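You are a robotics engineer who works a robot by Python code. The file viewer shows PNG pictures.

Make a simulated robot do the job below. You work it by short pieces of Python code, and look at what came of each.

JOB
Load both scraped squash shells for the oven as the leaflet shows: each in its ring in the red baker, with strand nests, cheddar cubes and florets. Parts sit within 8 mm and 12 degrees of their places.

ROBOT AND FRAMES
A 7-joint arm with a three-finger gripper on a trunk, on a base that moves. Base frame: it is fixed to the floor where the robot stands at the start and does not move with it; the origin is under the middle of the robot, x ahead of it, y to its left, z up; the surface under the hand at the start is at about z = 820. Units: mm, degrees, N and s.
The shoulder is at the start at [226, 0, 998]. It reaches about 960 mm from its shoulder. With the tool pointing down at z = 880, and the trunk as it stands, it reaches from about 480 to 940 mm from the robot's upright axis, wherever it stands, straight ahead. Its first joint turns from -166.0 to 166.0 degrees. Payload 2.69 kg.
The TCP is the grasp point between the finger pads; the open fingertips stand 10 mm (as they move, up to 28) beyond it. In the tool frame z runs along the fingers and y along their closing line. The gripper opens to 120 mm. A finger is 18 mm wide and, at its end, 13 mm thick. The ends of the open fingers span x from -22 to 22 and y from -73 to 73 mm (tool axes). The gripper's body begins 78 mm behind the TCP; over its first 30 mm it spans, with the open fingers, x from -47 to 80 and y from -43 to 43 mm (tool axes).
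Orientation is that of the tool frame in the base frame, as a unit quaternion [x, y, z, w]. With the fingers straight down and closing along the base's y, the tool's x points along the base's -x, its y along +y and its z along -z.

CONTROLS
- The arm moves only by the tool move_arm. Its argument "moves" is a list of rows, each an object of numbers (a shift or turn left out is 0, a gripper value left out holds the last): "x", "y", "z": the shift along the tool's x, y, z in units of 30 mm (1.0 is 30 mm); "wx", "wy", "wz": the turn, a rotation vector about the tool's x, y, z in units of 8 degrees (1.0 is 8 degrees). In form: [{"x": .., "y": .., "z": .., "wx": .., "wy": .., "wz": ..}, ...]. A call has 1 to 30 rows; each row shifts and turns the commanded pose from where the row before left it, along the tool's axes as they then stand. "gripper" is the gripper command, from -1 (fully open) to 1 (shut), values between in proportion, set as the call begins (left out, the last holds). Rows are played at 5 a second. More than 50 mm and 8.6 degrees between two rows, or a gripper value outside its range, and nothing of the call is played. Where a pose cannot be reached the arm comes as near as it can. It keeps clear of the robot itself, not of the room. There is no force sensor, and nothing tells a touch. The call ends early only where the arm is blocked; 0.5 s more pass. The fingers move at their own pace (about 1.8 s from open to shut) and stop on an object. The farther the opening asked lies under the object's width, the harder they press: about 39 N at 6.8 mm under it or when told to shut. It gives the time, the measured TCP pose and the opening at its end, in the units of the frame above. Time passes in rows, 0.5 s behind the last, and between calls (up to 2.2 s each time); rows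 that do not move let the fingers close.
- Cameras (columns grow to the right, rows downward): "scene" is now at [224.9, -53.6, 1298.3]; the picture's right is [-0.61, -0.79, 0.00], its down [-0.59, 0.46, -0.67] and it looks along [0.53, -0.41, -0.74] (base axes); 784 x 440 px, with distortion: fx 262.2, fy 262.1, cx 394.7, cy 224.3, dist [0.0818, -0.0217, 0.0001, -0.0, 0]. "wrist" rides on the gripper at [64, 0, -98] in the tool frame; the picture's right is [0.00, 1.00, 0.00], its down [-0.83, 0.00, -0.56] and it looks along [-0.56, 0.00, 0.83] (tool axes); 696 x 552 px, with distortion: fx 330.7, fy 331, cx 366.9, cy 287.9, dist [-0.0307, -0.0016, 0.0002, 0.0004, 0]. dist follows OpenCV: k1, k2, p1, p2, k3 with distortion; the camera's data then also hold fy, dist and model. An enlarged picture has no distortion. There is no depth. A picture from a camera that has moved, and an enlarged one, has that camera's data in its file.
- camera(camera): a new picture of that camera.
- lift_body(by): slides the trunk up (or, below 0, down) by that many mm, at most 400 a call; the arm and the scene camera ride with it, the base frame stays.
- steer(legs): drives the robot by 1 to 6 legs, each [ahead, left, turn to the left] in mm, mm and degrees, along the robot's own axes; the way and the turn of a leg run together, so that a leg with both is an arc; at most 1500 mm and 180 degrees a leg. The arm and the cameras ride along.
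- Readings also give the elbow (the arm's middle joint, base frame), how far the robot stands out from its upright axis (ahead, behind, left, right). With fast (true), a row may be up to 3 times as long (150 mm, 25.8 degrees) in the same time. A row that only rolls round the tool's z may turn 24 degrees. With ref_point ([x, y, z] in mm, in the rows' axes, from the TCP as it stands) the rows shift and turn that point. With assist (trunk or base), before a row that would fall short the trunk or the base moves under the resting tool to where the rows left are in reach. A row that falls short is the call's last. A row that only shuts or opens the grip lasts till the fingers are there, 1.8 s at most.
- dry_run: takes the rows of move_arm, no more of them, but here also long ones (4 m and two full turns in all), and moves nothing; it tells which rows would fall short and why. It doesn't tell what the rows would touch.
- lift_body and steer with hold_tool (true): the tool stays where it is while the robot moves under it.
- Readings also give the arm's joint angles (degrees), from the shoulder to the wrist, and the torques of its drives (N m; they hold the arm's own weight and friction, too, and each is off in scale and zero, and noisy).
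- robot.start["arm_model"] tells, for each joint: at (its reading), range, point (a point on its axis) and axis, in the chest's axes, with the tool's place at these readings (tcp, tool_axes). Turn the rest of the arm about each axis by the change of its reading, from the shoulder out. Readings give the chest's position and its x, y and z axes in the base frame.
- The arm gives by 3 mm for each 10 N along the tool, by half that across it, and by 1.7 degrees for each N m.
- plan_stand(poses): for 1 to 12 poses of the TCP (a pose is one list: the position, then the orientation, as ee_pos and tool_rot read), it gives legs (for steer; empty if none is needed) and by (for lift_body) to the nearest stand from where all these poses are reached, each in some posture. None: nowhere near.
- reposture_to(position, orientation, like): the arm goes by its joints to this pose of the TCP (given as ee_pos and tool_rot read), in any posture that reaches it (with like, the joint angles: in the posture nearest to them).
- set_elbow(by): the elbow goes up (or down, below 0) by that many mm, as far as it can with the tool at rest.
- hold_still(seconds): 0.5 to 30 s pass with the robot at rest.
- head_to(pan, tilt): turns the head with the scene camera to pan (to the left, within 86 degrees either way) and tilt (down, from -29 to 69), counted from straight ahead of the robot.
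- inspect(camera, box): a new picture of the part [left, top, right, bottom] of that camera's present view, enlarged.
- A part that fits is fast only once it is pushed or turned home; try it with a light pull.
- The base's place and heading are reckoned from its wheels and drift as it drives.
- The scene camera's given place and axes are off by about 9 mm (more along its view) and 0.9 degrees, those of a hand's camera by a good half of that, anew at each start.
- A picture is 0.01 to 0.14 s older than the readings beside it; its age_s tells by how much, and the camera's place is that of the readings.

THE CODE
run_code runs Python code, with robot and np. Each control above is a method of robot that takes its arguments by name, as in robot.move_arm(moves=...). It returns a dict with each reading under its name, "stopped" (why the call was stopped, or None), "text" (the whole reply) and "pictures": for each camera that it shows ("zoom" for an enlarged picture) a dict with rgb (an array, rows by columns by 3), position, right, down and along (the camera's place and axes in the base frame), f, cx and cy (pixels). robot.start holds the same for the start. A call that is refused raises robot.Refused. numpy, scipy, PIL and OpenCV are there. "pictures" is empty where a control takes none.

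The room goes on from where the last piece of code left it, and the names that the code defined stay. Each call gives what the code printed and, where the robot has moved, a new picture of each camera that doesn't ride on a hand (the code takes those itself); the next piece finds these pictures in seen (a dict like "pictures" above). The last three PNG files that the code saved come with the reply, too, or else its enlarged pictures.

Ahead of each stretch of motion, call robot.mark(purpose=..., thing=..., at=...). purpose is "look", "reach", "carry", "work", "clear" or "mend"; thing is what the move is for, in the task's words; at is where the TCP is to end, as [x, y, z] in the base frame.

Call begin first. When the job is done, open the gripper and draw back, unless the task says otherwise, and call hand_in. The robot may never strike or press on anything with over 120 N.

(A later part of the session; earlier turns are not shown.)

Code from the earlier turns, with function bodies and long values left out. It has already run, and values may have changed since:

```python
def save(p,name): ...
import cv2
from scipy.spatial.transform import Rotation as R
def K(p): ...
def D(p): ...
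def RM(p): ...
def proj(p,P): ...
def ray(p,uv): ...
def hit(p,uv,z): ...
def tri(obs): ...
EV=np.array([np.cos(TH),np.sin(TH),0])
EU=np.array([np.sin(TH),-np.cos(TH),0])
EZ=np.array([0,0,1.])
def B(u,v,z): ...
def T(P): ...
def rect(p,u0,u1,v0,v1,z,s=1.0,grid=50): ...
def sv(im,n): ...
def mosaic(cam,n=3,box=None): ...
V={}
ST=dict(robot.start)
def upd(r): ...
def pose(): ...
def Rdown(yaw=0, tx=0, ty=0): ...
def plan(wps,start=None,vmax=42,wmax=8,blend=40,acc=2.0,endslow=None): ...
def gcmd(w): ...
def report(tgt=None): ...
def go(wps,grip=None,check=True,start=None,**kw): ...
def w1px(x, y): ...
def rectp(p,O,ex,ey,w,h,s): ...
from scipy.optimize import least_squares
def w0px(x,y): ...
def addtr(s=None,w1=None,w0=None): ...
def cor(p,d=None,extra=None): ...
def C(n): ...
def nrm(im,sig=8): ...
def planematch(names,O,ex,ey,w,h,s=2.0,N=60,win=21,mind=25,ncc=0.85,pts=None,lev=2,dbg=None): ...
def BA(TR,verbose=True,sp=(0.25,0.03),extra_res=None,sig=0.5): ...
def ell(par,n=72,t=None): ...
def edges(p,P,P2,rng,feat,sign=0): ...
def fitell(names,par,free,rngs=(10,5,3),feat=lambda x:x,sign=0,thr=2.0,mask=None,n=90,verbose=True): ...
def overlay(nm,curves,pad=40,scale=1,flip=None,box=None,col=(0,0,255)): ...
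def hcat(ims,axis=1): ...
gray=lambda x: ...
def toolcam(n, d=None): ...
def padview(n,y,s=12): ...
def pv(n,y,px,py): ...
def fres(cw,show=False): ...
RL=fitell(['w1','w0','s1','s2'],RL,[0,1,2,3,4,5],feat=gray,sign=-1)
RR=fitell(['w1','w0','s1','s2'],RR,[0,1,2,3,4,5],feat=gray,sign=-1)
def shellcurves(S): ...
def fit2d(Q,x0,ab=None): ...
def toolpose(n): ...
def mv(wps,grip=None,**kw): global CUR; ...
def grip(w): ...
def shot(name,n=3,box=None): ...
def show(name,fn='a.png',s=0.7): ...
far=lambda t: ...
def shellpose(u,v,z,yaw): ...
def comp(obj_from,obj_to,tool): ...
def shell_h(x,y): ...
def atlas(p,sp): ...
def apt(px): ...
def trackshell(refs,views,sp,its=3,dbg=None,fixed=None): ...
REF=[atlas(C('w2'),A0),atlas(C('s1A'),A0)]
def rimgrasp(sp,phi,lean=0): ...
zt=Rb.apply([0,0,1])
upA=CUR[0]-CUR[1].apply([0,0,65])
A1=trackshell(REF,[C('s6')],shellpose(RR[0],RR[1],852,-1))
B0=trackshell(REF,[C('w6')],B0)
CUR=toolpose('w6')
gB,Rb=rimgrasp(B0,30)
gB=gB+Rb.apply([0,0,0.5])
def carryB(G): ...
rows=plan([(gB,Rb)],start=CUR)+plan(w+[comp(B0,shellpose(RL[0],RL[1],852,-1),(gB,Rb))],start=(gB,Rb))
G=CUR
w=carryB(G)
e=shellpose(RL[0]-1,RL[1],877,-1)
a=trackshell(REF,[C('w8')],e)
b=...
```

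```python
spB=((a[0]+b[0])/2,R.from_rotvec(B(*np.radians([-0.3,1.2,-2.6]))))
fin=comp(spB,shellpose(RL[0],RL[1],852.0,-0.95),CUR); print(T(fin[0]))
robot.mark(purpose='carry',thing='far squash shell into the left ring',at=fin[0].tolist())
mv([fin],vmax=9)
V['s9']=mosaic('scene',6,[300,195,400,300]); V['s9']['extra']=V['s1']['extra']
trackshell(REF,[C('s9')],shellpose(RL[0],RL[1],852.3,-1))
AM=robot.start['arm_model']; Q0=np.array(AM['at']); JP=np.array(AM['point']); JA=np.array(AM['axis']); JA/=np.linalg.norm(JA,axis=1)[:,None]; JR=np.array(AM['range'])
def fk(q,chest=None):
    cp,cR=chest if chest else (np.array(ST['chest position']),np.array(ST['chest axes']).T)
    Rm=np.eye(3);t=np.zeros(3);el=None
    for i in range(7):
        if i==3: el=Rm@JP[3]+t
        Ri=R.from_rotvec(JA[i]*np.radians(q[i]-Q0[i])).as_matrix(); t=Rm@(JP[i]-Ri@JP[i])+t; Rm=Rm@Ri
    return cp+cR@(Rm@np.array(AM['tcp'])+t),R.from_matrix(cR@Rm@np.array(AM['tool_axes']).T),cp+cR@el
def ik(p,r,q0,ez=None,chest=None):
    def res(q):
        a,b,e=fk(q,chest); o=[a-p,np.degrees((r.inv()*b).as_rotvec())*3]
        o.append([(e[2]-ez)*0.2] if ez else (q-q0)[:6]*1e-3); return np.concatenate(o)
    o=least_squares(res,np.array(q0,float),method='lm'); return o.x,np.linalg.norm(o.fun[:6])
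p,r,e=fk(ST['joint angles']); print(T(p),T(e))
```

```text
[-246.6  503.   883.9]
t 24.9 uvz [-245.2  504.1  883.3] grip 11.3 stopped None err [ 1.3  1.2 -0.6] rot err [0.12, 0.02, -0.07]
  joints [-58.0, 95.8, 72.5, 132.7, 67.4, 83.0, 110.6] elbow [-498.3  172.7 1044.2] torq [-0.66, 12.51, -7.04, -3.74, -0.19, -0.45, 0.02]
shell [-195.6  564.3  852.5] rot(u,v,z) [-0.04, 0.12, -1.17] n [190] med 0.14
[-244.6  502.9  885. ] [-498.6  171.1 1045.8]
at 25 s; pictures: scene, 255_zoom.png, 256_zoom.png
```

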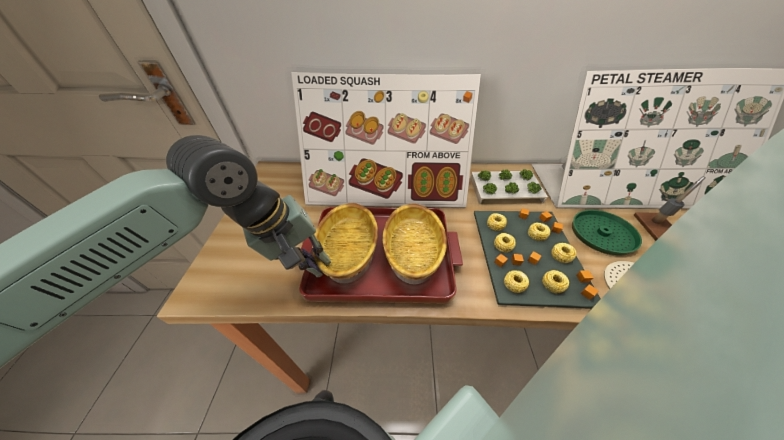

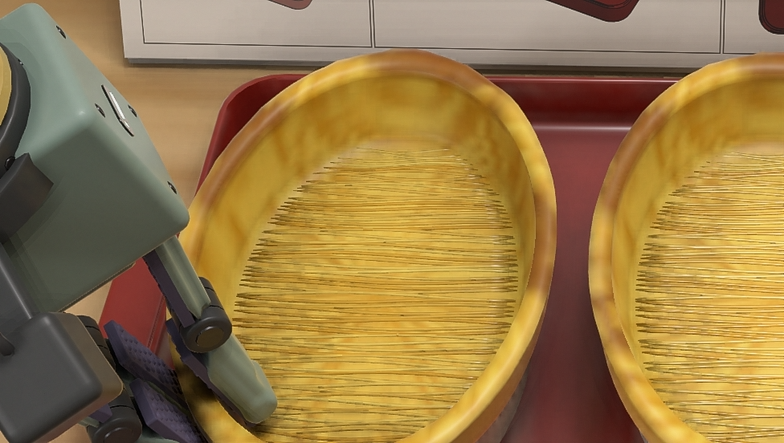

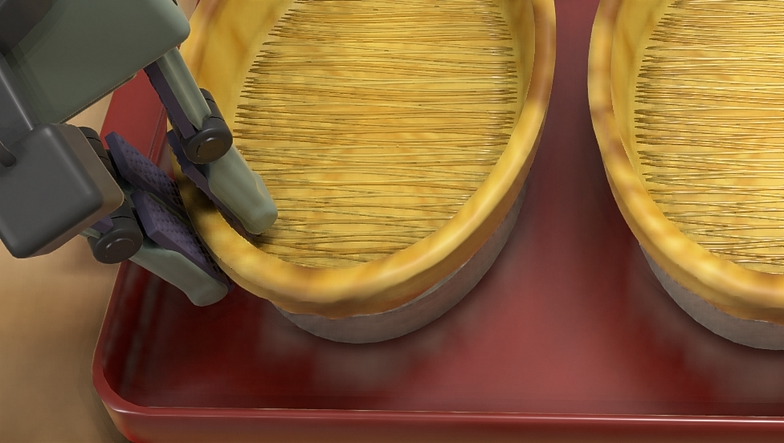

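```python
from scipy import ndimage as ndi
def nestpts(u,v,z0,Rn=21,H=23,fr=6,n=48):
    t=np.linspace(0,2*np.pi,n,endpoint=False);a=np.linspace(0,np.pi/2,5)
    rr=np.r_[Rn-fr+fr*np.cos(a),Rn-fr+fr*np.cos(a)];zz=np.r_[H-fr+fr*np.sin(a),fr-fr*np.sin(a)]
    return ((u+rr[:,None]*np.cos(t)).reshape(-1,1)*EU+(v+rr[:,None]*np.sin(t)).reshape(-1,1)*EV+(z0+zz[:,None]+0*t).reshape(-1,1)*EZ)
CC=np.array([[i,j,k] for i in(-1,1) for j in(-1,1) for k in(-1,1)],float)
def cubepts(u,v,zc,yaw,s=18,rot=None):
    c=CC*s/2; P=c[:,:1]*EU+c[:,1:2]*EV+c[:,2:]*EZ
    return B(u,v,zc)+(R.from_euler('z',yaw,degrees=True) if rot is None else rot).apply(P)
def seg(rgb,kind):
    hsv=cv2.cvtColor(cv2.GaussianBlur(rgb,(0,0),0.8),cv2.COLOR_RGB2HSV).astype(int);h,s,v=hsv[...,0],hsv[...,1],hsv[...,2]
    if kind=='nest': return (h>=17)&(h<=35)&(s>70)&(v>55)
    if kind=='cube': return (h>=5)&(h<=18)&(s>120)&(v>55)
    if kind=='floret': return (h>=31)&(h<=62)&(s>95)
DIRS=np.c_[np.cos(np.linspace(0,2*np.pi,48,endpoint=False)),np.sin(np.linspace(0,2*np.pi,48,endpoint=False))]
def support(p,P,kind,grow=0.25):
    q=proj(p,P);H,W=p['rgb'].shape[:2];c=q.mean(0)
    if not(0<c[0]<W and 0<c[1]<H): return None
    sz=np.ptp(q,axis=0).max();g=int(sz*grow)+2;x0,y0=np.maximum(q.min(0)-g,0).astype(int);x1,y1=(q.max(0)+g).astype(int)
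    m=seg(p['rgb'][y0:y1,x0:x1],kind);hull=np.zeros(m.shape,np.uint8);cv2.fillConvexPoly(hull,cv2.convexHull((q-[x0,y0]).astype(np.int32)),1)
    m&=cv2.dilate(hull,np.ones((2*g-1,2*g-1),np.uint8))>0
    m=ndi.binary_opening(ndi.binary_closing(m,iterations=1),iterations=2);lab,nl=ndi.label(m)
    if nl==0: return None
    ov=ndi.sum(hull,lab,range(1,nl+1));k=ov.argmax()
    if ov[k]<0.3*hull.sum(): return None
    ys,xs=np.nonzero(lab==k+1);h=cv2.convexHull(np.c_[xs,ys].astype(np.int32))[:,0]+[x0,y0]
    return (h@DIRS.T).max(0)+0.5
def fitsil(views,model,x0,free,kind,its=2,verbose=True,grow=0.25):
    x=np.array(x0,float)
    for it in range(its):
        obs=[(p,support(p,model(*x),kind,grow if it==0 else 0.12)) for p in views];obs=[o for o in obs if o[1] is not None]
        if not obs: print('not seen'); return x
        def res(y):
            z=x.copy();z[free]=y;P=model(*z)
            return np.concatenate([((proj(p,P)@DIRS.T).max(0)-s)*np.linalg.norm(P.mean(0)-p['position'])/p['f'] for p,s in obs])
        o=least_squares(res,x[free],loss='cauchy',f_scale=1.0 if it==0 else 0.4);x[free]=o.x
    if verbose: print(np.round(x,1).tolist(),'views',len(obs),'med',np.round(np.median(np.abs(o.fun).reshape(len(obs),-1),axis=1),2).tolist())
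    return x
V['s10']=mosaic('scene',6,[468,160,606,312]); V['s10']['extra']=V['s1']['extra']
sv(hcat([rect(C('w0'),100,310,430,700,844,3.5,grid=10),rect(C('s10'),100,310,430,700,844,3.5,grid=10)]),'a.png')
```

```text
at 25 s; pictures: a.png
```

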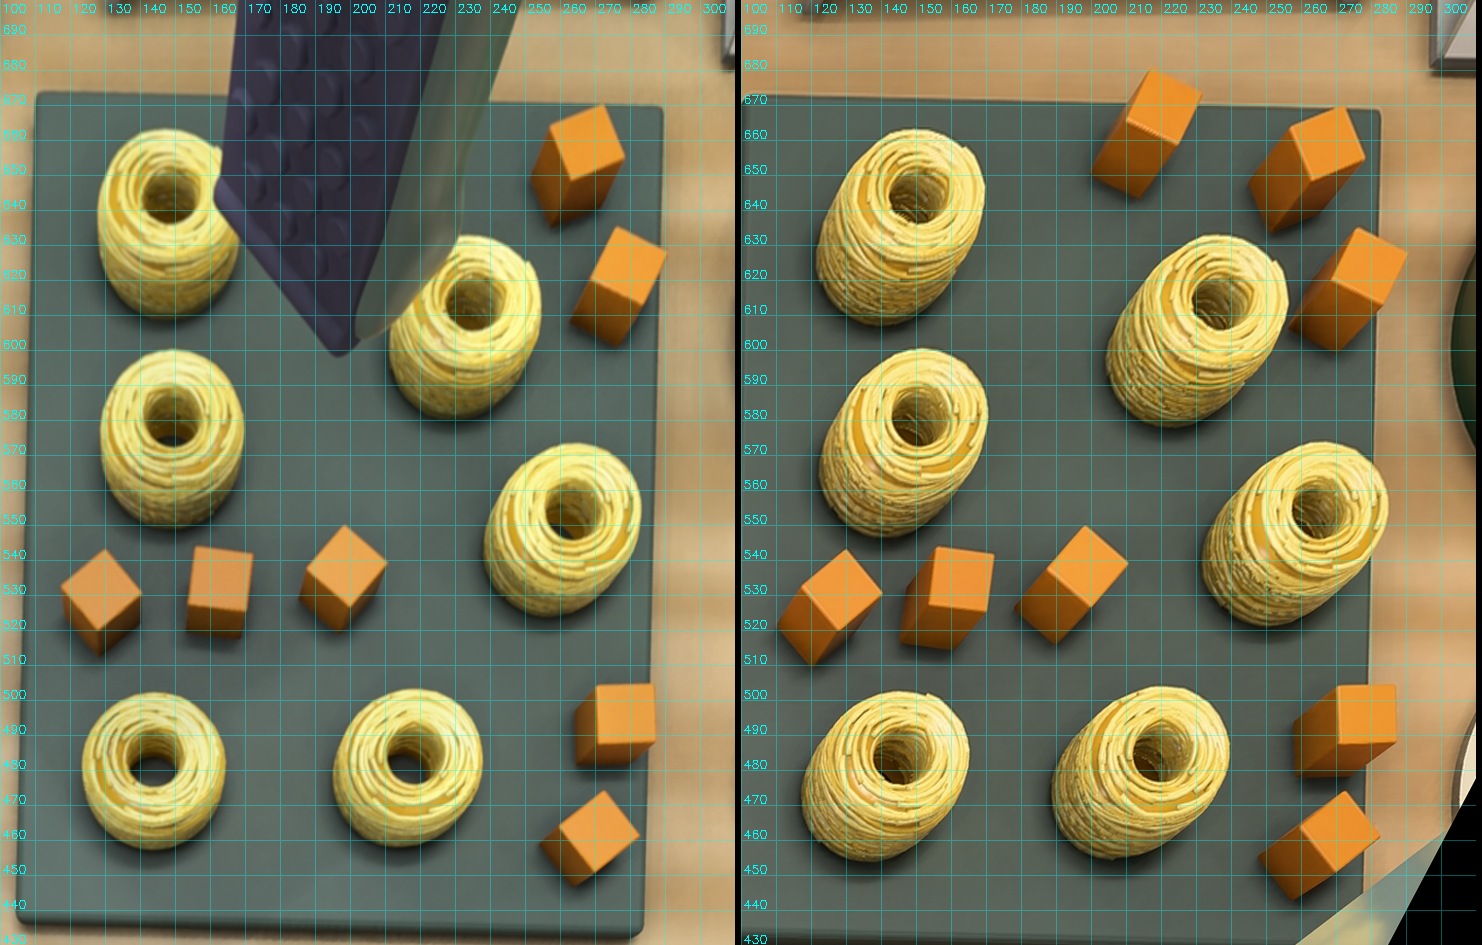

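View /workdir/runs/start0/a.png

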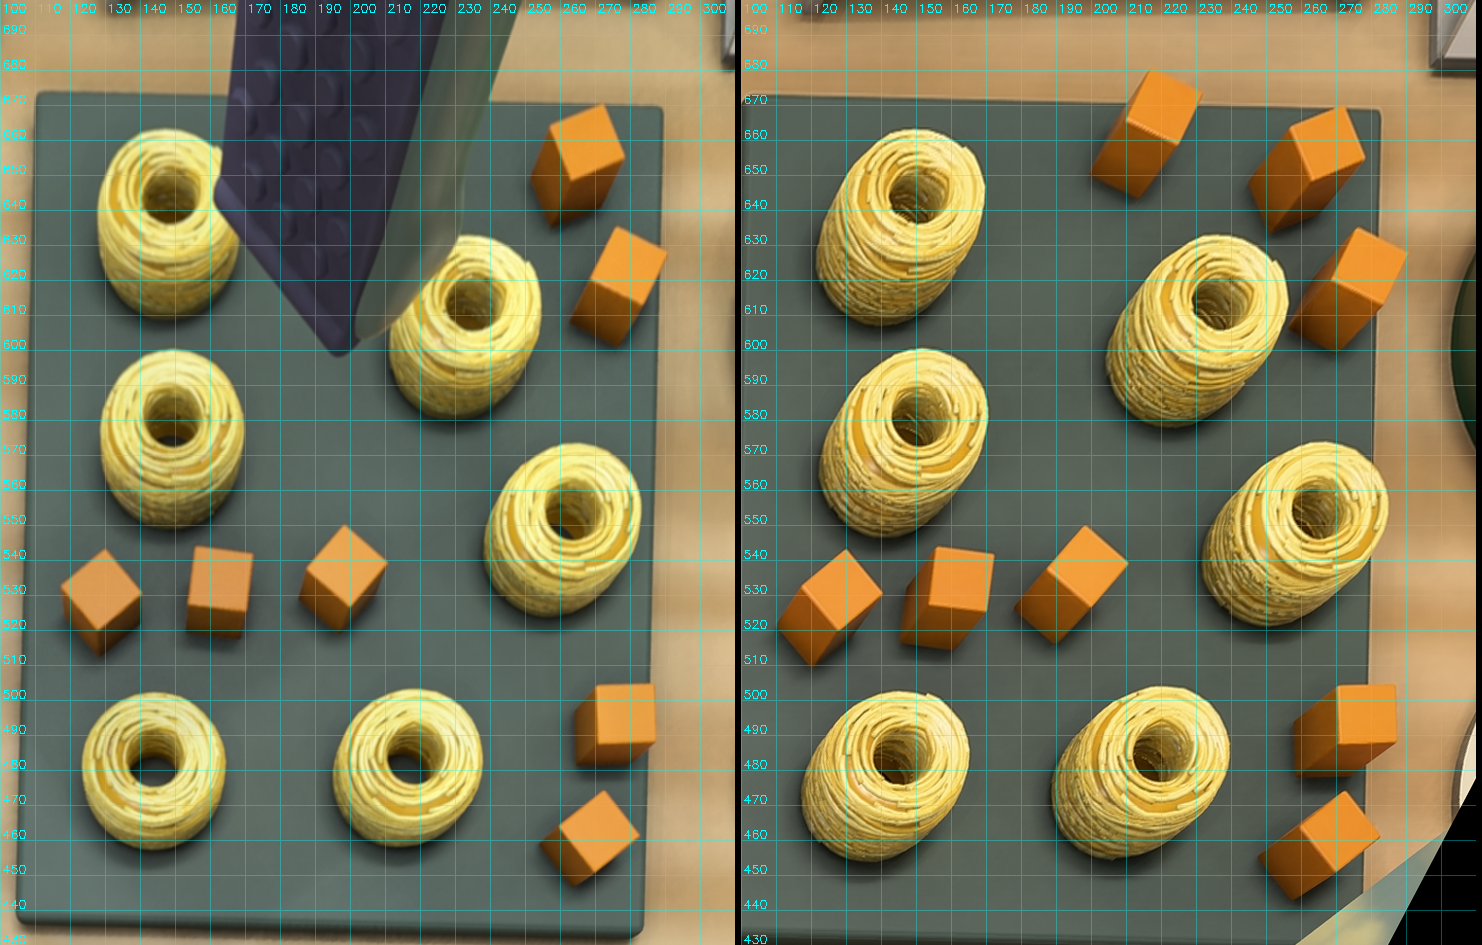

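```python
N0=[(144,483),(219,484),(264,554),(150,581),(235,613),(149,643)]
K0=[(129,531,42),(163,534,-9),(199,539,-41),(278,496,0),(271,462,38),(278,624,-30),(267,659,20),(221,669,-27)]
vs=[C('w0'),C('s10'),C('w1')]
NS=[fitsil(vs[:2]+([C('w4')] if i in(5,) else []),nestpts,[u,v,826,21,23,6],[0,1,2,3,4,5],'nest') for i,(u,v) in enumerate(N0)]
KS=[fitsil(vs[:2] if i!=7 else [C('s10'),C('w4')],cubepts,[u,v,835,y,17.5],[0,1,2,3,4],'cube') for i,(u,v,y) in enumerate(K0)]
sv(overlay('w4',[nestpts(*NS[5],n=24),nestpts(*NS[3],n=24)],scale=2),'a.png')
sv(cv2.resize(V['s2']['rgb'][140:215,1170:1460],None,fx=5,fy=5,interpolation=cv2.INTER_CUBIC),'b.png')
```

```text
[143.9, 481.8, 819.4, 21.2, 36.8, 15.5] views 2 med [0.12, 0.19]
[217.4, 482.5, 821.4, 21.1, 33.5, 13.0] views 2 med [0.12, 0.16]
[262.4, 551.9, 821.7, 21.1, 32.5, 12.2] views 2 med [0.15, 0.56]
[149.1, 578.1, 822.9, 21.1, 30.4, 10.7] views 2 med [0.14, 0.12]
[234.0, 610.5, 823.3, 21.3, 30.0, 11.3] views 2 med [0.35, 0.18]
[147.7, 638.4, 825.6, 20.5, 30.8, 11.0] views 3 med [0.2, 0.65, 0.44]
[128.9, 531.8, 835.7, 40.0, 16.5] views 2 med [0.21, 0.12]
[163.0, 534.8, 835.9, -7.1, 16.5] views 2 med [0.27, 0.14]
[199.0, 538.4, 836.0, -41.1, 16.5] views 2 med [0.21, 0.18]
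[279.2, 496.4, 835.7, 1.3, 16.6] views 2 med [0.19, 0.23]
[271.0, 462.6, 836.3, 38.8, 16.5] views 2 med [0.26, 0.13]
[280.3, 624.6, 835.9, -26.6, 16.5] views 2 med [0.21, 0.43]
[267.7, 659.8, 836.0, 21.2, 16.5] views 2 med [0.18, 0.27]
[217.5, 664.9, 841.5, -25.4, 16.7] views 2 med [0.19, 1.38]
at 25 s; pictures: a.png, b.png
```

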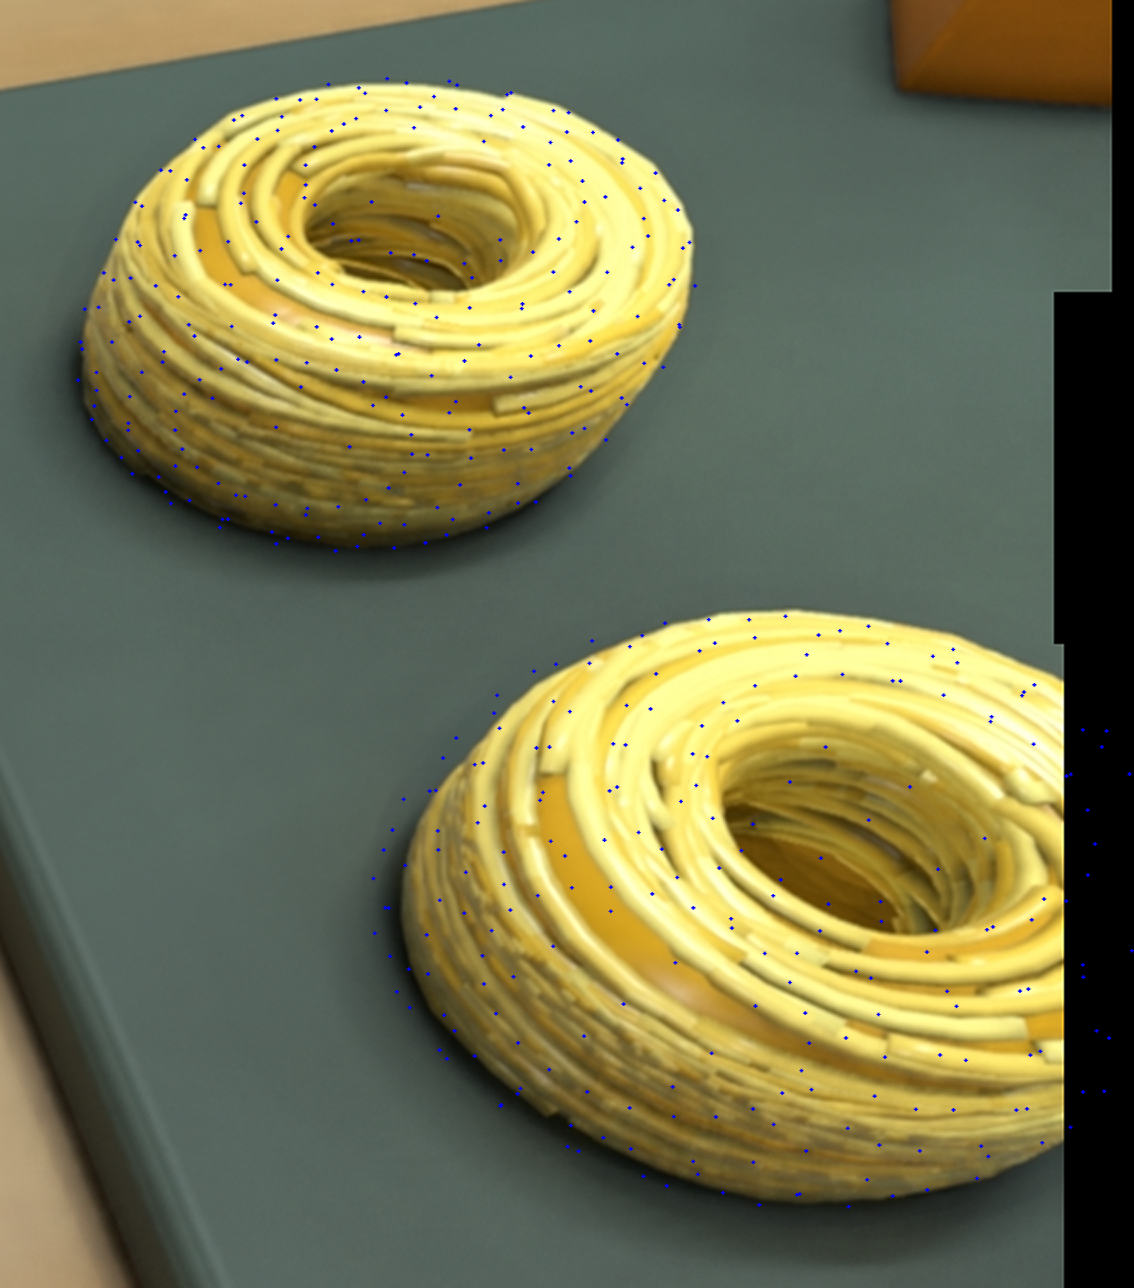

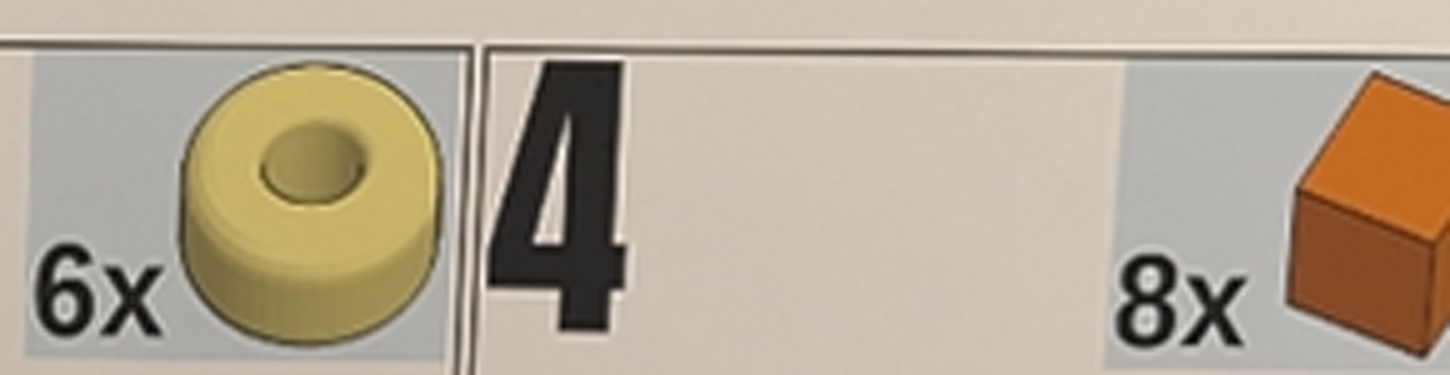

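```python
ZB=827.5
nm=lambda u,v:nestpts(u,v,838.3-14,21,28,9.7)
NS=[fitsil(vs[:2],lambda u,v:nestpts(u,v,823,21.1,30.5,10.8),n[:2],[0,1],'nest',verbose=False) for n in NS]; print(np.round(NS,1).tolist())
KS=[fitsil(vs[:2] if i!=7 else [C('s10')],cubepts,[k[0],k[1],836,k[3],16.5],[0,1,3],'cube',verbose=False) for i,k in enumerate(KS)]; print(np.round(KS,1).tolist())
TIP=27.8
def fingerpts(w,th=13,up=36):
    P=[]
    for x0,x1,sg in((-9,9,-1),(-22,-4,1),(4,22,1)):
        g=np.array(np.meshgrid(np.linspace(x0,x1,10),sg*(w/2+np.linspace(0,th,7)),TIP-np.linspace(0,up,19),indexing='ij'));m=np.ones(g.shape[1:],bool);m[1:-1,1:-1,1:]=False
        P.append(g[:,m].T)
    return np.concatenate(P)
def sd_shell(Q):
    x,y,z=Q.T;f=np.hypot(x/51.3,y/76.2)+1e-9;g=np.hypot(x/51.3**2,y/76.2**2)/f+1e-9
    zz=np.clip(z,0,27);dr=(1+0.136*zz/27-f)/g;dw=dr*np.cos(np.arctan(0.136/27/g))
    d=np.where(z>27,np.where(dr>0,np.hypot(dr,z-27),z-27),dw);return np.minimum(d,z)
def sd_cyl(Q,c,Rn=20.7,H=22,fr=3):
    a=np.hypot(Q[:,0]-c[0],Q[:,1]-c[1])-(Rn-fr);b=np.abs(Q[:,2]-c[2]-H/2)-(H/2-fr)
    return np.hypot(np.maximum(a,0),np.maximum(b,0))+np.minimum(np.maximum(a,b),0)-fr
def sd_box(Q,c,yaw,s=17):
    d=Q-c;cs,sn=np.cos(np.radians(yaw)),np.sin(np.radians(yaw));q=np.abs(np.c_[d[:,0]*cs+d[:,1]*sn,-d[:,0]*sn+d[:,1]*cs,d[:,2]])-s/2
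    return np.linalg.norm(np.maximum(q,0),axis=1)+np.minimum(q.max(1),0)
def Rl(yaw,lean): return Rdown(yaw)*R.from_rotvec(np.radians([0,-lean,0]))
def nestgrasp(c,yaw,lean,h=11):
    # c: uvz of the nest's bottom centre ; the pads' middle line meets the axis 5 mm over the tip
    r=Rl(yaw,lean);zt=r.apply([0,0,1]);return B(c[0],c[1],c[2]+h+5)-zt*(TIP-5/np.cos(np.radians(lean))),r
for h in(10,12):
  print('h',h)
  for lean in(0,8,15,20,25):
    o=[]
    for yaw in(0,5,10,15,20,25,30):
        p,r=nestgrasp((0,44.5,0),yaw,lean,h);Q=T(p+r.apply(fingerpts(45)));o.append(sd_shell(Q).min())
    print(lean,np.round(o,1))
```

```text
[[143.8, 481.7], [217.3, 482.5], [262.3, 551.7], [149.1, 578.0], [234.0, 610.5], [148.2, 640.6]]
[[128.9, 531.7, 836.0, 40.1, 16.5], [163.0, 534.7, 836.0, -7.1, 16.5], [199.0, 538.4, 836.0, -41.0, 16.5], [279.0, 496.3, 836.0, 1.4, 16.5], [271.2, 462.7, 836.0, 38.8, 16.5], [280.2, 624.5, 836.0, -26.6, 16.5], [267.7, 659.8, 836.0, 21.2, 16.5], [221.3, 669.8, 836.0, -31.1, 16.5]]
h 10
0 [-3.8 -3.2 -2.4 -1.5 -0.4  0.3 -0.1]
8 [-3.2 -2.6 -1.8 -0.9  0.1  0.4  0.1]
15 [-2.5 -1.9 -1.1 -0.3  0.7  0.6  0.3]
20 [-1.8 -1.2 -0.5  0.3  1.2  0.8  0.5]
25 [-1.2 -0.6  0.1  0.7  0.7  0.7  0.6]
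h 12
0 [-3.2 -2.6 -1.8 -0.9  0.1  0.9  0.5]
8 [-2.6 -2.  -1.2 -0.4  0.6  1.1  0.7]
15 [-1.8 -1.3 -0.5  0.3  1.3  1.3  0.9]
20 [-1.2 -0.7  0.1  0.9  1.8  1.4  1.1]
25 [-0.6  0.   0.7  1.6  2.   1.6  1.3]
at 25 s; pictures: none, as the robot has not moved
```

```python
for h in(12,13,14):
  for lean in(0,10,18):
    o=[]
    for yaw in(18,21,24,27,30,35):
        p,r=nestgrasp((0,43.7,0),yaw,lean,h);Q=T(p+r.apply(fingerpts(45)));o.append(sd_shell(Q).min())
    print(h,lean,np.round(o,1))
def boardclear(Q,skipn=(),skipk=()):
    d=[sd_cyl(Q,(n[0],n[1],ZB)).min() for i,n in enumerate(NS) if i not in skipn]+[sd_box(Q,k[:3],k[3]).min() for i,k in enumerate(KS) if i not in skipk]
    return min(d+[99])
yaws=(-60,-45,-25,0,25,45,60,90); print('yaws',yaws)
for i,n in enumerate(NS):
    o=[]
    for yaw in yaws:
        p,r=nestgrasp((n[0],n[1],ZB),yaw,0,13);o.append(boardclear(T(p+r.apply(fingerpts(54))),(i,)))
    print(i,np.round(n),np.round(o,1))
# cubes: right far place, hand yaw 90 (tool x = +u), lean>0 = top toward +u (outward)
def cubegrasp(c,yaw,lean,depth,dx=0):
    # c: uvz of cube centre; depth: tip line under the middle of the cube's top, along the fingers
    r=Rl(yaw,lean);return B(c[0],c[1],c[2]+8.5)+r.apply([dx,0,depth-TIP]),r
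for uc in(30.7,32.2):
 for lean in(0,10,15,20,25,30):
  s=[]
  for drop in(3,4,5,6,7,8,10):
    p,r=cubegrasp((uc,22.5,8.5+drop),90,lean,5.0+0.0*lean,0);Q=T(p+r.apply(fingerpts(21)))
    s.append('%d:%.1f/%.1f'%(drop,min(sd_cyl(Q,(0,0,0)).min(),sd_cyl(Q,(0,43.7,0)).min()),sd_shell(Q).min()))
  print(uc,lean,' '.join(s))
```

```text
12 0 [0.1 0.7 1.4 1.3 1.1 0.9]
12 10 [0.8 1.4 1.8 1.6 1.4 1.2]
12 18 [1.6 2.2 2.  1.8 1.6 1.4]
13 0 [0.4 1.  1.7 1.6 1.4 1.2]
13 10 [1.1 1.7 2.1 1.9 1.7 1.5]
13 18 [1.9 2.5 2.3 2.1 1.9 1.7]
14 0 [0.7 1.3 2.  1.9 1.8 1.5]
14 10 [1.4 2.  2.4 2.2 2.  1.8]
14 18 [2.2 2.8 2.6 2.4 2.3 2.1]
yaws (-60, -45, -25, 0, 25, 45, 60, 90)
0 [144. 482.] [ 1.1 -2.4  5.8 12.8 13.7  9.4  6.2  3. ]
1 [217. 482.] [ 6.8  3.5  5.8  8.6  7.6 11.3 20.6  9. ]
2 [262. 552.] [ 4.4  0.9  1.3 11.3 11.7  7.4  8.6  6.2]
3 [149. 578.] [-4.   1.  13.6 14.6  1.1 -1.9  0.5 -4. ]
4 [234. 611.] [ 4.4  4.3 13.4 -1.3 -2.3  5.4  7.6 -0.8]
5 [148. 641.] [ 5.4 14.3 26.7 27.6 14.4  2.5 -3.6  2.1]
30.7 0 3:-7.0/1.8 4:-6.0/2.1 5:-5.0/2.3 6:-4.0/2.6 7:-3.0/2.8 8:-2.0/3.1 10:-0.0/3.6
30.7 10 3:-4.5/2.0 4:-3.5/2.3 5:-2.6/2.5 6:-1.8/2.8 7:-0.8/3.0 8:0.2/3.3 10:2.2/3.8
30.7 15 3:-3.2/2.3 4:-2.7/2.5 5:-1.7/2.8 6:-0.7/3.0 7:0.3/3.3 8:1.3/3.6 10:3.1/4.1
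30.7 20 3:-2.6/1.1 4:-1.6/1.3 5:-0.6/1.7 6:0.3/2.0 7:1.2/2.4 8:2.1/2.7 10:4.0/3.4
30.7 25 3:-1.5/-0.3 4:-0.5/0.1 5:0.3/0.5 6:1.1/0.8 7:2.0/1.4 8:2.9/1.6 10:4.8/2.5
30.7 30 3:-0.5/-1.9 4:0.3/-1.6 5:1.1/-0.8 6:2.0/-0.6 7:2.8/0.2 8:3.7/0.4 10:5.4/1.5
32.2 0 3:-7.0/0.4 4:-6.0/0.6 5:-5.0/0.9 6:-4.0/1.1 7:-3.0/1.4 8:-2.0/1.6 10:-0.0/2.1
32.2 10 3:-4.1/0.6 4:-3.1/0.8 5:-2.5/1.1 6:-1.5/1.3 7:-0.5/1.6 8:0.5/1.8 10:2.5/2.3
32.2 15 3:-3.2/0.8 4:-2.2/1.1 5:-1.2/1.3 6:-0.2/1.6 7:0.7/1.9 8:1.6/2.1 10:3.5/2.6
32.2 20 3:-1.9/-0.4 4:-0.9/0.1 5:-0.1/0.3 6:0.7/0.7 7:1.7/1.0 8:2.6/1.3 10:4.5/2.0
32.2 25 3:-0.8/-1.8 4:-0.0/-1.2 5:0.9/-0.9 6:1.8/-0.3 7:2.7/-0.1 8:3.6/0.5 10:5.4/1.1
32.2 30 3:0.1/-3.3 4:1.0/-3.1 5:1.9/-2.3 6:2.8/-2.0 7:3.6/-1.3 8:4.5/-1.0 10:6.2/0.3
at 25 s; pictures: none, as the robot has not moved
```

```python
def cubeplace(uc,vc,lean,al,drop,depth=5.0,dx=0):
    p,r=cubegrasp((uc,vc,8.5),90,lean,depth,dx)
    piv=B(uc,vc+8.5,0);dR=R.from_rotvec(-EU*np.radians(al))
    return piv+dR.apply(p-piv)+EZ*drop,dR*r
for depth in(5,6):
 for al in(0,8,12,16,20):
  s=[]
  for lean in(0,8,12,16,20,24):
    best=None
    for drop in np.arange(0,13,0.5):
        p,r=cubeplace(30.7,22.5,lean,al,drop,depth);Q=T(p+r.apply(fingerpts(21)))
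        a=min(sd_cyl(Q,(0,0,0)).min(),sd_cyl(Q,(0,43.7,0)).min())
        if a>1.2: best=(drop,sd_shell(Q).min(),sd_box(Q,np.array([30.7,-22.5,8.5]),0).min());break
    s.append('L%d: %.1f w%.1f'%(lean,*best[:2]) if best else '-')
  print('depth',depth,'tip',al,' | '.join(s))
```

```text
depth 5 tip 0 L0: 11.5 w4.0 | L8: 9.5 w3.6 | L12: 9.0 w3.7 | L16: 8.0 w3.4 | L20: 7.5 w2.6 | L24: 6.5 w1.4
depth 5 tip 8 L0: 10.0 w4.0 | L8: 10.0 w4.2 | L12: 10.0 w4.4 | L16: 9.5 w4.3 | L20: 9.0 w3.7 | L24: 8.0 w2.7
depth 5 tip 12 L0: 11.0 w4.4 | L8: 11.0 w4.6 | L12: 11.0 w4.9 | L16: 10.5 w4.8 | L20: 10.0 w4.3 | L24: 9.0 w3.4
depth 5 tip 16 L0: 12.0 w4.9 | L8: 12.0 w5.1 | L12: 11.5 w5.2 | L16: 11.5 w5.1 | L20: 10.5 w4.2 | L24: 10.0 w3.2
depth 5 tip 20 L0: 12.5 w4.8 | - | L12: 12.5 w4.8 | L16: 12.5 w4.3 | L20: 11.5 w3.4 | L24: 11.0 w2.5
depth 6 tip 0 L0: 12.5 w4.0 | L8: 10.5 w3.7 | L12: 10.0 w3.9 | L16: 9.0 w3.7 | L20: 8.5 w2.9 | L24: 7.5 w1.8
depth 6 tip 8 L0: 11.0 w4.0 | L8: 11.5 w4.5 | L12: 11.0 w4.7 | L16: 10.5 w4.6 | L20: 10.0 w4.1 | L24: 9.5 w3.4
depth 6 tip 12 L0: 12.0 w4.5 | L8: 12.5 w4.9 | L12: 12.0 w5.1 | L16: 11.5 w5.1 | L20: 11.0 w4.7 | L24: 10.5 w4.1
depth 6 tip 16 - | - | - | L16: 12.5 w5.4 | L20: 12.0 w4.7 | L24: 11.5 w3.9
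depth 6 tip 20 - | - | - | - | - | L24: 12.5 w3.2
at 25 s; pictures: none, as the robot has not moved
```

```python
from scipy.optimize import differential_evolution
FP=fingerpts(20.5)
def cubeplace(uc,vc,lean,al,drop,depth=5.0,dx=0,yw=0):
    p,r=cubegrasp((uc,vc,8.5),90,lean,depth,dx)
    piv=B(uc,vc+8.5,0);dR=R.from_rotvec(-EU*np.radians(al));p=piv+dR.apply(p-piv)+EZ*drop;r=dR*r
    c=B(uc,vc,0);dR=R.from_rotvec(EZ*np.radians(yw));return c+dR.apply(p-c),dR*r
def clr(x,drop,vn=44.3):
    p,r=cubeplace(x[0],x[1],x[2],x[3],drop,5.0,x[4],x[5]);Q=T(p+r.apply(FP))
    return sd_cyl(Q,(0,0,0)).min(),sd_cyl(Q,(0,vn,0)).min(),sd_shell(Q).min()
for drop in(0.5,2,4,6):
  for amax in(0.01,22):
    o=differential_evolution(lambda x:-min(clr(x,drop)),[(30,33),(20.5,24),(0,25),(0,amax),(-1.5,1.5),(-4,4)],maxiter=25,popsize=8,seed=1,polish=False)
    print(drop,np.round(o.x,1),np.round(clr(o.x,drop),1))
```

```text
0.5 [32.  23.7 25.   0.  -1.5  3.8] [-2.5 -1.7 -2.1]
0.5 [32.7 20.5 14.7 16.9 -1.1 -0.3] [1.1 1.2 1.2]
2 [32.4 22.4 24.4  0.  -1.5  3. ] [-1.2 -1.1 -1.2]
2 [32.9 20.7 14.3 14.8 -1.2 -1.5] [1.8 1.8 1.8]
4 [32.2 21.3 25.   0.  -1.5  0.6] [0.2 0.3 0.2]
4 [30.7 20.9 13.7 13.3  1.  -3.6] [2.5 2.4 2.4]
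6 [32.  20.9 24.3  0.  -1.5  0.2] [1.6 1.6 1.6]
6 [32.  20.7 11.3 12.5  0.1 -4. ] [3.8 3.1 3.2]
at 25 s; pictures: none, as the robot has not moved
```

```python
SL=shellpose(-195.6,564.6,852.4,-1.0); SR=shellpose(-53.2,562.5,852.4,-0.95)
def inshell(sp,pr): return sp[0]+sp[1].apply(pr[0]),sp[1]*pr[1]
def cubeplace2(su,sv_,drop=1.5,depth=5.0,dx=0,uc=32,vc=21,lean=14,al=14):
    yaw=90 if sv_>0 else 270
    p,r=cubegrasp((su*uc,sv_*vc,8.5),yaw,lean*su*sv_,depth,dx)
    piv=B(su*uc,sv_*(vc+8.5),0);dR=R.from_rotvec(-sv_*EU*np.radians(al));return piv+dR.apply(p-piv)+EZ*drop,dR*r
qn=np.array(ST['joint angles'])
def family(pr,chest):
    out=[];q=np.array([-20,110,70,115,65,100,100.])
    for ez in(1040,1080,1110,1140,1165):
        q,e=ik(pr[0],pr[1],q,ez,chest);qq=(q+180)%360-180
        ok=e<1 and np.all(qq[:6]>JR[:6,0]) and np.all(qq[:6]<JR[:6,1])
        if ok: out.append('%d:(%d,%d,%d)'%(ez,qq[1],qq[5],qq[6]))
    return ' '.join(out)
ch0=(np.array([125.4,0.3,998.5]),np.eye(3))
def chturn(a): Rz=R.from_euler('z',a,degrees=True); return Rz.apply([125.4,0.3,998.5]),Rz.as_matrix()
for ch,nmx in((ch0,'now'),(chturn(-38),'turned')):
    print(nmx)
    for sn,sp in(('L',SL),('R',SR)):
        for su in(-1,1):
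            for sv_ in(1,-1): print(' ',sn,su,sv_,family(inshell(sp,cubeplace2(su,sv_)),ch))
        for s in(1,-1): print('  nest',sn,s,family(inshell(sp,nestgrasp((0,44*s,0),24*s,10*s,13)),ch))
    for lean in(0,15,22): print('  floret',lean,family((B(275,800,885),Rl(0,lean)),ch),'|',family((B(275,800,935),Rl(0,lean)),ch))
```

```text
now
  L -1 1 1040:(95,104,50) 1080:(102,98,54) 1110:(107,93,57) 1140:(113,89,60) 1165:(118,85,63)
  L -1 -1 1040:(94,80,-128) 1080:(101,74,-126) 1110:(106,69,-123) 1140:(112,64,-121) 1165:(116,60,-118)
  L 1 1 1080:(102,113,33) 1110:(107,108,35) 1140:(113,103,38) 1165:(117,99,40)
  L 1 -1 1040:(94,110,-164) 1080:(101,103,-164) 1110:(106,98,-163) 1140:(111,92,-162) 1165:(116,87,-162)
  nest L 1 1040:(94,100,101) 1080:(101,93,102) 1110:(106,88,102) 1140:(112,82,104) 1165:(116,78,105)
  nest L -1 1040:(94,110,145) 1080:(101,103,148) 1110:(106,99,150) 1140:(112,94,152) 1165:(116,90,155)
  R -1 1 1040:(95,97,32) 1080:(102,91,35) 1110:(107,87,38) 1140:(113,82,42) 1165:(117,79,45)
  R -1 -1 1040:(94,82,-156) 1080:(101,75,-155) 1110:(106,69,-153) 1140:(111,64,-151) 1165:(116,60,-149)
  R 1 1 1080:(102,112,19) 1110:(107,107,21) 1140:(113,102,24) 1165:(118,98,27)
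  R 1 -1 1080:(101,108,175) 1110:(106,103,176) 1140:(112,98,177) 1165:(116,93,178)
  nest R 1 1040:(94,103,82) 1080:(101,96,82) 1110:(107,91,83) 1140:(112,86,84) 1165:(117,81,85)
  nest R -1 1040:(94,108,124) 1080:(101,101,127) 1110:(106,96,130) 1140:(112,92,132) 1165:(116,88,135)
  floret 0  | 
  floret 15 1040:(95,93,127) 1080:(104,84,126) 1110:(111,76,130) | 1080:(102,93,132) 1110:(111,83,134)
  floret 22 1040:(95,89,119) 1080:(104,81,117) 1110:(110,74,118) 1140:(117,67,121) | 1040:(94,97,125) 1080:(102,89,121) 1110:(109,83,121) 1140:(116,75,123)
turned
  L -1 1 1040:(95,110,68) 1080:(102,103,71) 1110:(107,99,74) 1140:(113,94,78) 1165:(118,91,81)
  L -1 -1 1040:(95,84,-102) 1080:(101,77,-99) 1110:(107,73,-96) 1140:(112,68,-93) 1165:(117,64,-90)
  L 1 1 1080:(102,113,49) 1110:(107,108,50) 1140:(112,103,52) 1165:(117,99,54)
  L 1 -1 1040:(94,101,-139) 1080:(101,94,-138) 1110:(106,89,-138) 1140:(111,83,-137) 1165:(115,79,-136)
  nest L 1 1040:(94,97,121) 1080:(101,89,122) 1110:(106,84,123) 1140:(112,79,125) 1165:(116,74,126)
  nest L -1 1040:(94,111,167) 1080:(101,105,170) 1110:(106,100,171) 1140:(112,95,174) 1165:(116,91,176)
  R -1 1 1040:(95,102,46) 1080:(102,96,50) 1110:(107,92,53) 1140:(112,88,57) 1165:(117,84,60)
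  R -1 -1 1040:(94,80,-129) 1080:(101,74,-126) 1110:(106,69,-123) 1140:(111,64,-121) 1165:(116,60,-118)
  R 1 1 1080:(102,112,27) 1110:(107,107,29) 1140:(112,103,31) 1165:(117,98,34)
  R 1 -1 1040:(94,112,-171) 1080:(100,104,-170) 1110:(105,99,-169) 1140:(111,93,-168) 1165:(115,89,-167)
  nest R 1 1040:(94,100,96) 1080:(101,93,97) 1110:(106,88,98) 1140:(111,83,100) 1165:(116,78,101)
  nest R -1 1040:(94,109,140) 1080:(101,103,143) 1110:(106,98,146) 1140:(111,93,148) 1165:(116,89,151)
  floret 0 1040:(95,102,121) 1080:(103,95,122) 1110:(109,89,124) 1140:(115,83,127) 1165:(120,79,130) | 1040:(94,112,123) 1080:(102,103,123) 1110:(108,98,124) 1140:(114,92,127) 1165:(119,87,130)
  floret 15 1040:(95,95,112) 1080:(102,88,111) 1110:(108,82,112) 1140:(114,76,112) 1165:(119,71,114) | 1040:(94,103,115) 1080:(102,96,114) 1110:(107,90,114) 1140:(113,84,114) 1165:(118,79,116)
  floret 22 1040:(95,93,108) 1080:(102,85,106) 1110:(108,80,106) 1140:(114,74,106) 1165:(119,69,106) | 1040:(94,100,111) 1080:(102,93,109) 1110:(107,87,109) 1140:(113,82,109) 1165:(118,77,109)
at 25 s; pictures: none, as the robot has not moved
```

```python
CUR=(CUR[0]+B(1.4,0.6,-0.4),CUR[1])
def along(pr,d): return pr[0]+pr[1].apply([0,0,d]),pr[1]
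def upz(pr,d): return pr[0]+EZ*d,pr[1]
def atz(pr,z): return np.array([pr[0][0],pr[0][1],z]),pr[1]
HN=12.5
NPLAN=[(5,'L',1),(3,'L',-1),(0,'L',0),(2,'R',1),(4,'R',-1),(1,'R',0)]
def npick(k,xy=None):
    i,sn,s=NPLAN[k]; xy=NS[i] if xy is None else xy
    return nestgrasp((xy[0],xy[1],ZB),23.5*s-1,10*s,HN)
g=npick(0); up=along(CUR,-62)
robot.mark(purpose='clear',thing='second squash shell in the left ring',at=up[0].tolist())
grip(28)
pre=upz(g,42)
robot.mark(purpose='reach',thing='strand nest 1',at=g[0].tolist())
mv([(*up,25),(B(70,615,945),g[1],70),pre],acc=2.5,endslow=2.5)
BOXC=[230,120,500,400]
shot('n0a',3); show('n0a','n0a.png',0.6)
nmodel=lambda u,v,z=ZB:nestpts(u,v,z-4.5,21.1,30.5,10.8)
fitsil([C('n0a')],nmodel,[*NS[5],ZB],[0,1],'nest'); print(T(toolpose('n0a')[0]-CUR[0]))
for i in(3,4): fitsil([C('n0a')],nmodel,[*NS[i],ZB],[0,1],'nest')
```

```text
t 25.6 uvz [-245.6  503.4  882.9] grip 27.5 stopped None err [-0.4 -0.1 -0.6] rot err [0.12, 0.02, -0.07]
  joints [-58.0, 95.8, 72.7, 132.8, 67.6, 83.0, 110.6] elbow [-497.4  173.8 1043.9] torq [-0.52, 12.71, -6.64, -3.08, -0.17, -0.38, 0.01]
t 29.0 uvz [150.8 636.6 909.2] grip 27.5 stopped None err [ 1.1 -0.3 -0.2] rot err [-0.11, 0.17, -0.21]
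  joints [24.8, 110.3, 87.6, 94.4, 79.1, 93.1, 76.1] elbow [-185.2  511.7 1126.6] torq [-1.41, 18.69, -7.75, -3.7, 0.27, 0.04, -0.04]
[146.9, 641.0, 827.5] views 1 med [0.21]
[ 0.7 -0.1  0.1]
[148.1, 577.9, 827.5] views 1 med [0.48]
[233.1, 610.6, 827.5] views 1 med [0.68]
at 29 s; pictures: scene, n0a.png
```

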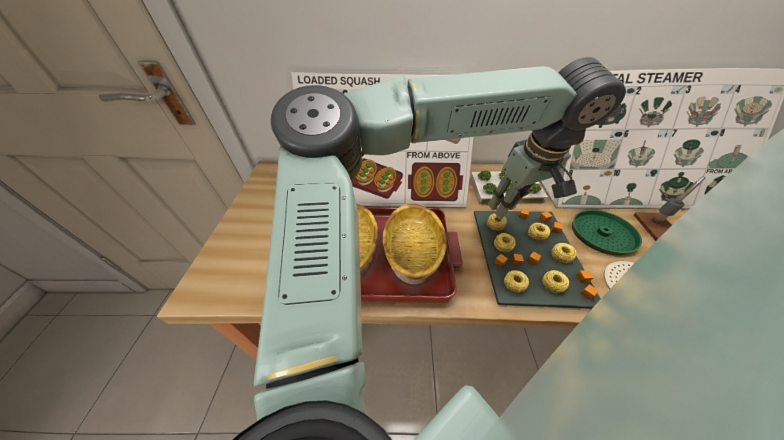

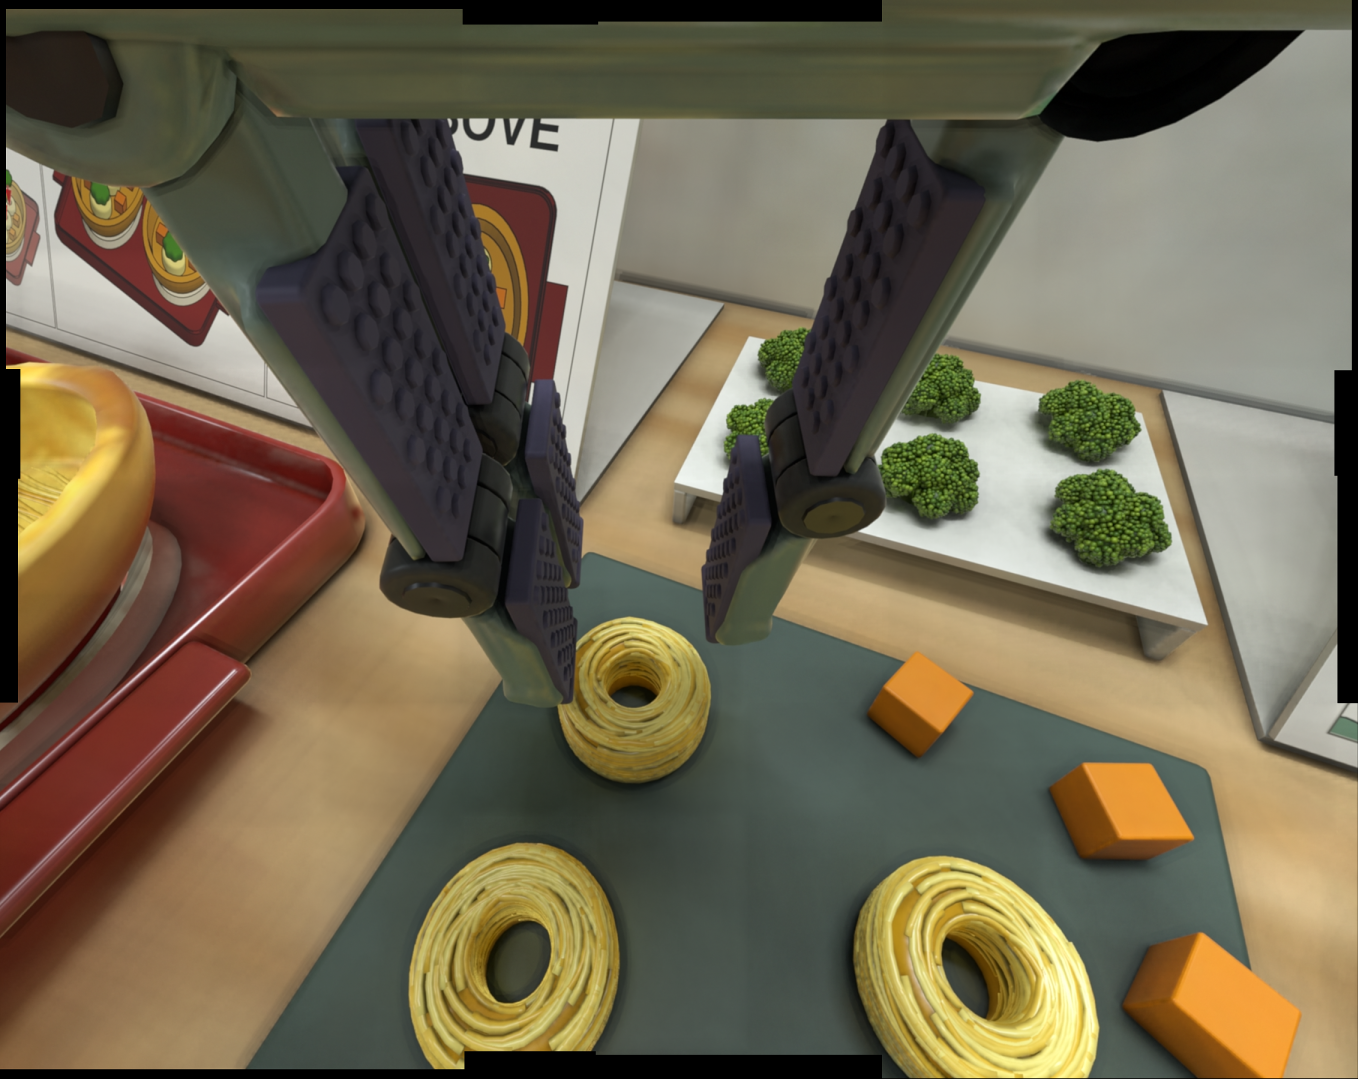

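```python
def viewat(n,tp=None):
    tp=V[n]['cmd'] if tp is None else tp
    t=toolcam(n);q=dict(t);q['position']=tp[0]+tp[1].apply(t['position']);q['right'],q['down'],q['along']=tp[1].apply(RM(t));return q
x=fitsil([viewat('n0a')],nmodel,[*NS[5],ZB],[0,1],'nest')
g=npick(0,x[:2])
mv([g],grip=54,vmax=12,acc=2.5)
grip(36)
shot('n0b',3,BOXC)
x2=fitsil([viewat('n0b')],nmodel,[*x[:2],ZB],[0,1],'nest')
sv(overlay(viewat('n0b'),[nestpts(x[0],x[1],ZB,20.7,22,3,24)],scale=1.5,pad=100),'n0b.png')
```

```text
[146.1, 641.3, 827.5] views 1 med [0.21]
t 30.6 uvz [149.  637.9 866.9] grip 53.5 stopped None err [ 1.4  0.3 -0.5] rot err [-0.11, 0.17, -0.21]
  joints [24.3, 107.4, 90.8, 96.9, 82.3, 89.8, 74.6] elbow [-188.7  517.3 1107.4] torq [-0.99, 17.87, -7.64, -3.3, 0.28, 0.12, -0.01]
t 31.7 uvz [149.  637.9 866.9] grip 39.4 stopped None err [ 1.4  0.3 -0.5] rot err [-0.11, 0.17, -0.21]
  joints [24.3, 107.4, 90.8, 96.9, 82.3, 89.8, 74.6] elbow [-188.7  517.3 1107.4] torq [-0.74, 17.97, -7.74, -3.52, 0.21, 0.14, 0.02]
[146.2, 641.4, 827.5] views 1 med [0.68]
at 32 s; pictures: scene, n0b.png
```

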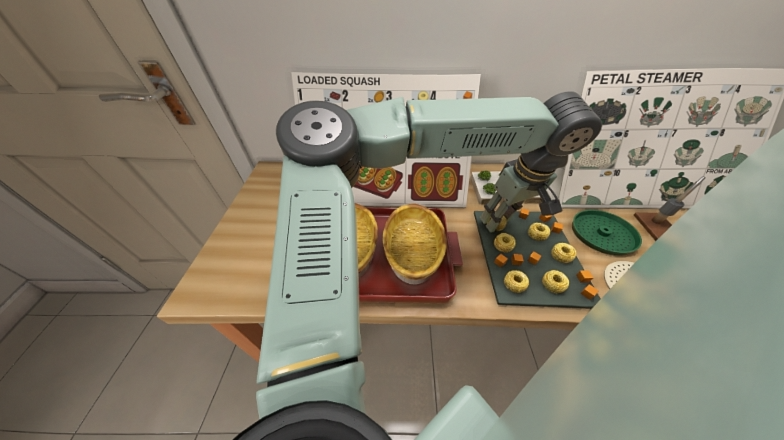

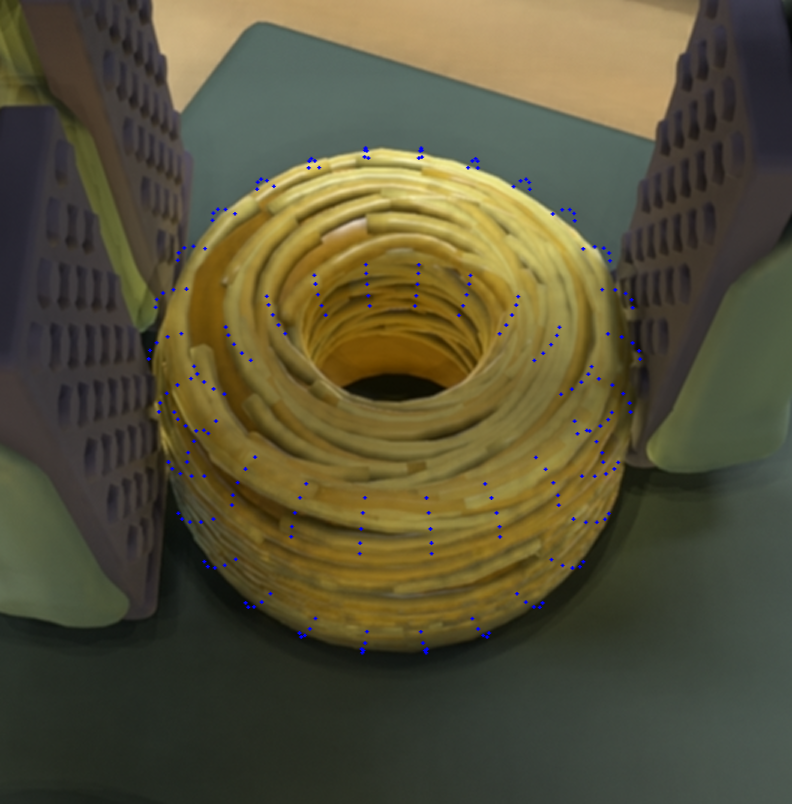

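```python
SH={'L':SL,'R':SR}
def nplace(k,sp=None,dz=0.3):
    i,sn,s=NPLAN[k]; sp=SH[sn] if sp is None else sp
    return inshell(sp,nestgrasp((0,44.2*s,dz),23.5*s,10*s,HN))
pl=nplace(0); ZC=938
robot.mark(purpose='carry',thing='strand nest 1 to the left shell',at=pl[0].tolist())
mv([(*atz(CUR,ZC+4),45),(*atz(pl,ZC+4),22),upz(pl,24)],acc=2.5,endslow=3)
shot('n0c',3); show('n0c','n0c.png',0.6)
sp=trackshell(REF,[viewat('n0c')],SL); sp2=trackshell(REF,[viewat('n0c')],SL,fixed=[3,4,5])
```

```text
t 34.8 uvz [-193.6  605.4  916.3] grip 39.4 stopped None err [-0.3  0.3 -0.3] rot err [-0.16, -0.29, -0.09]
  joints [-30.0, 103.5, 73.4, 120.4, 79.8, 94.9, 103.1] elbow [-447.8  338.2 1091.4] torq [-0.7, 14.12, -7.73, -3.64, 0.16, -0.01, -0.01]
shell [-195.7  564.2  853.1] rot(u,v,z) [-0.27, -0.92, -1.41] n [123] med 0.24
shell [-195.6  564.3  852.9] rot(u,v,z) [-0.0, -0.0, -1.24] n [123] med 0.24
at 35 s; pictures: scene, n0c.png
```

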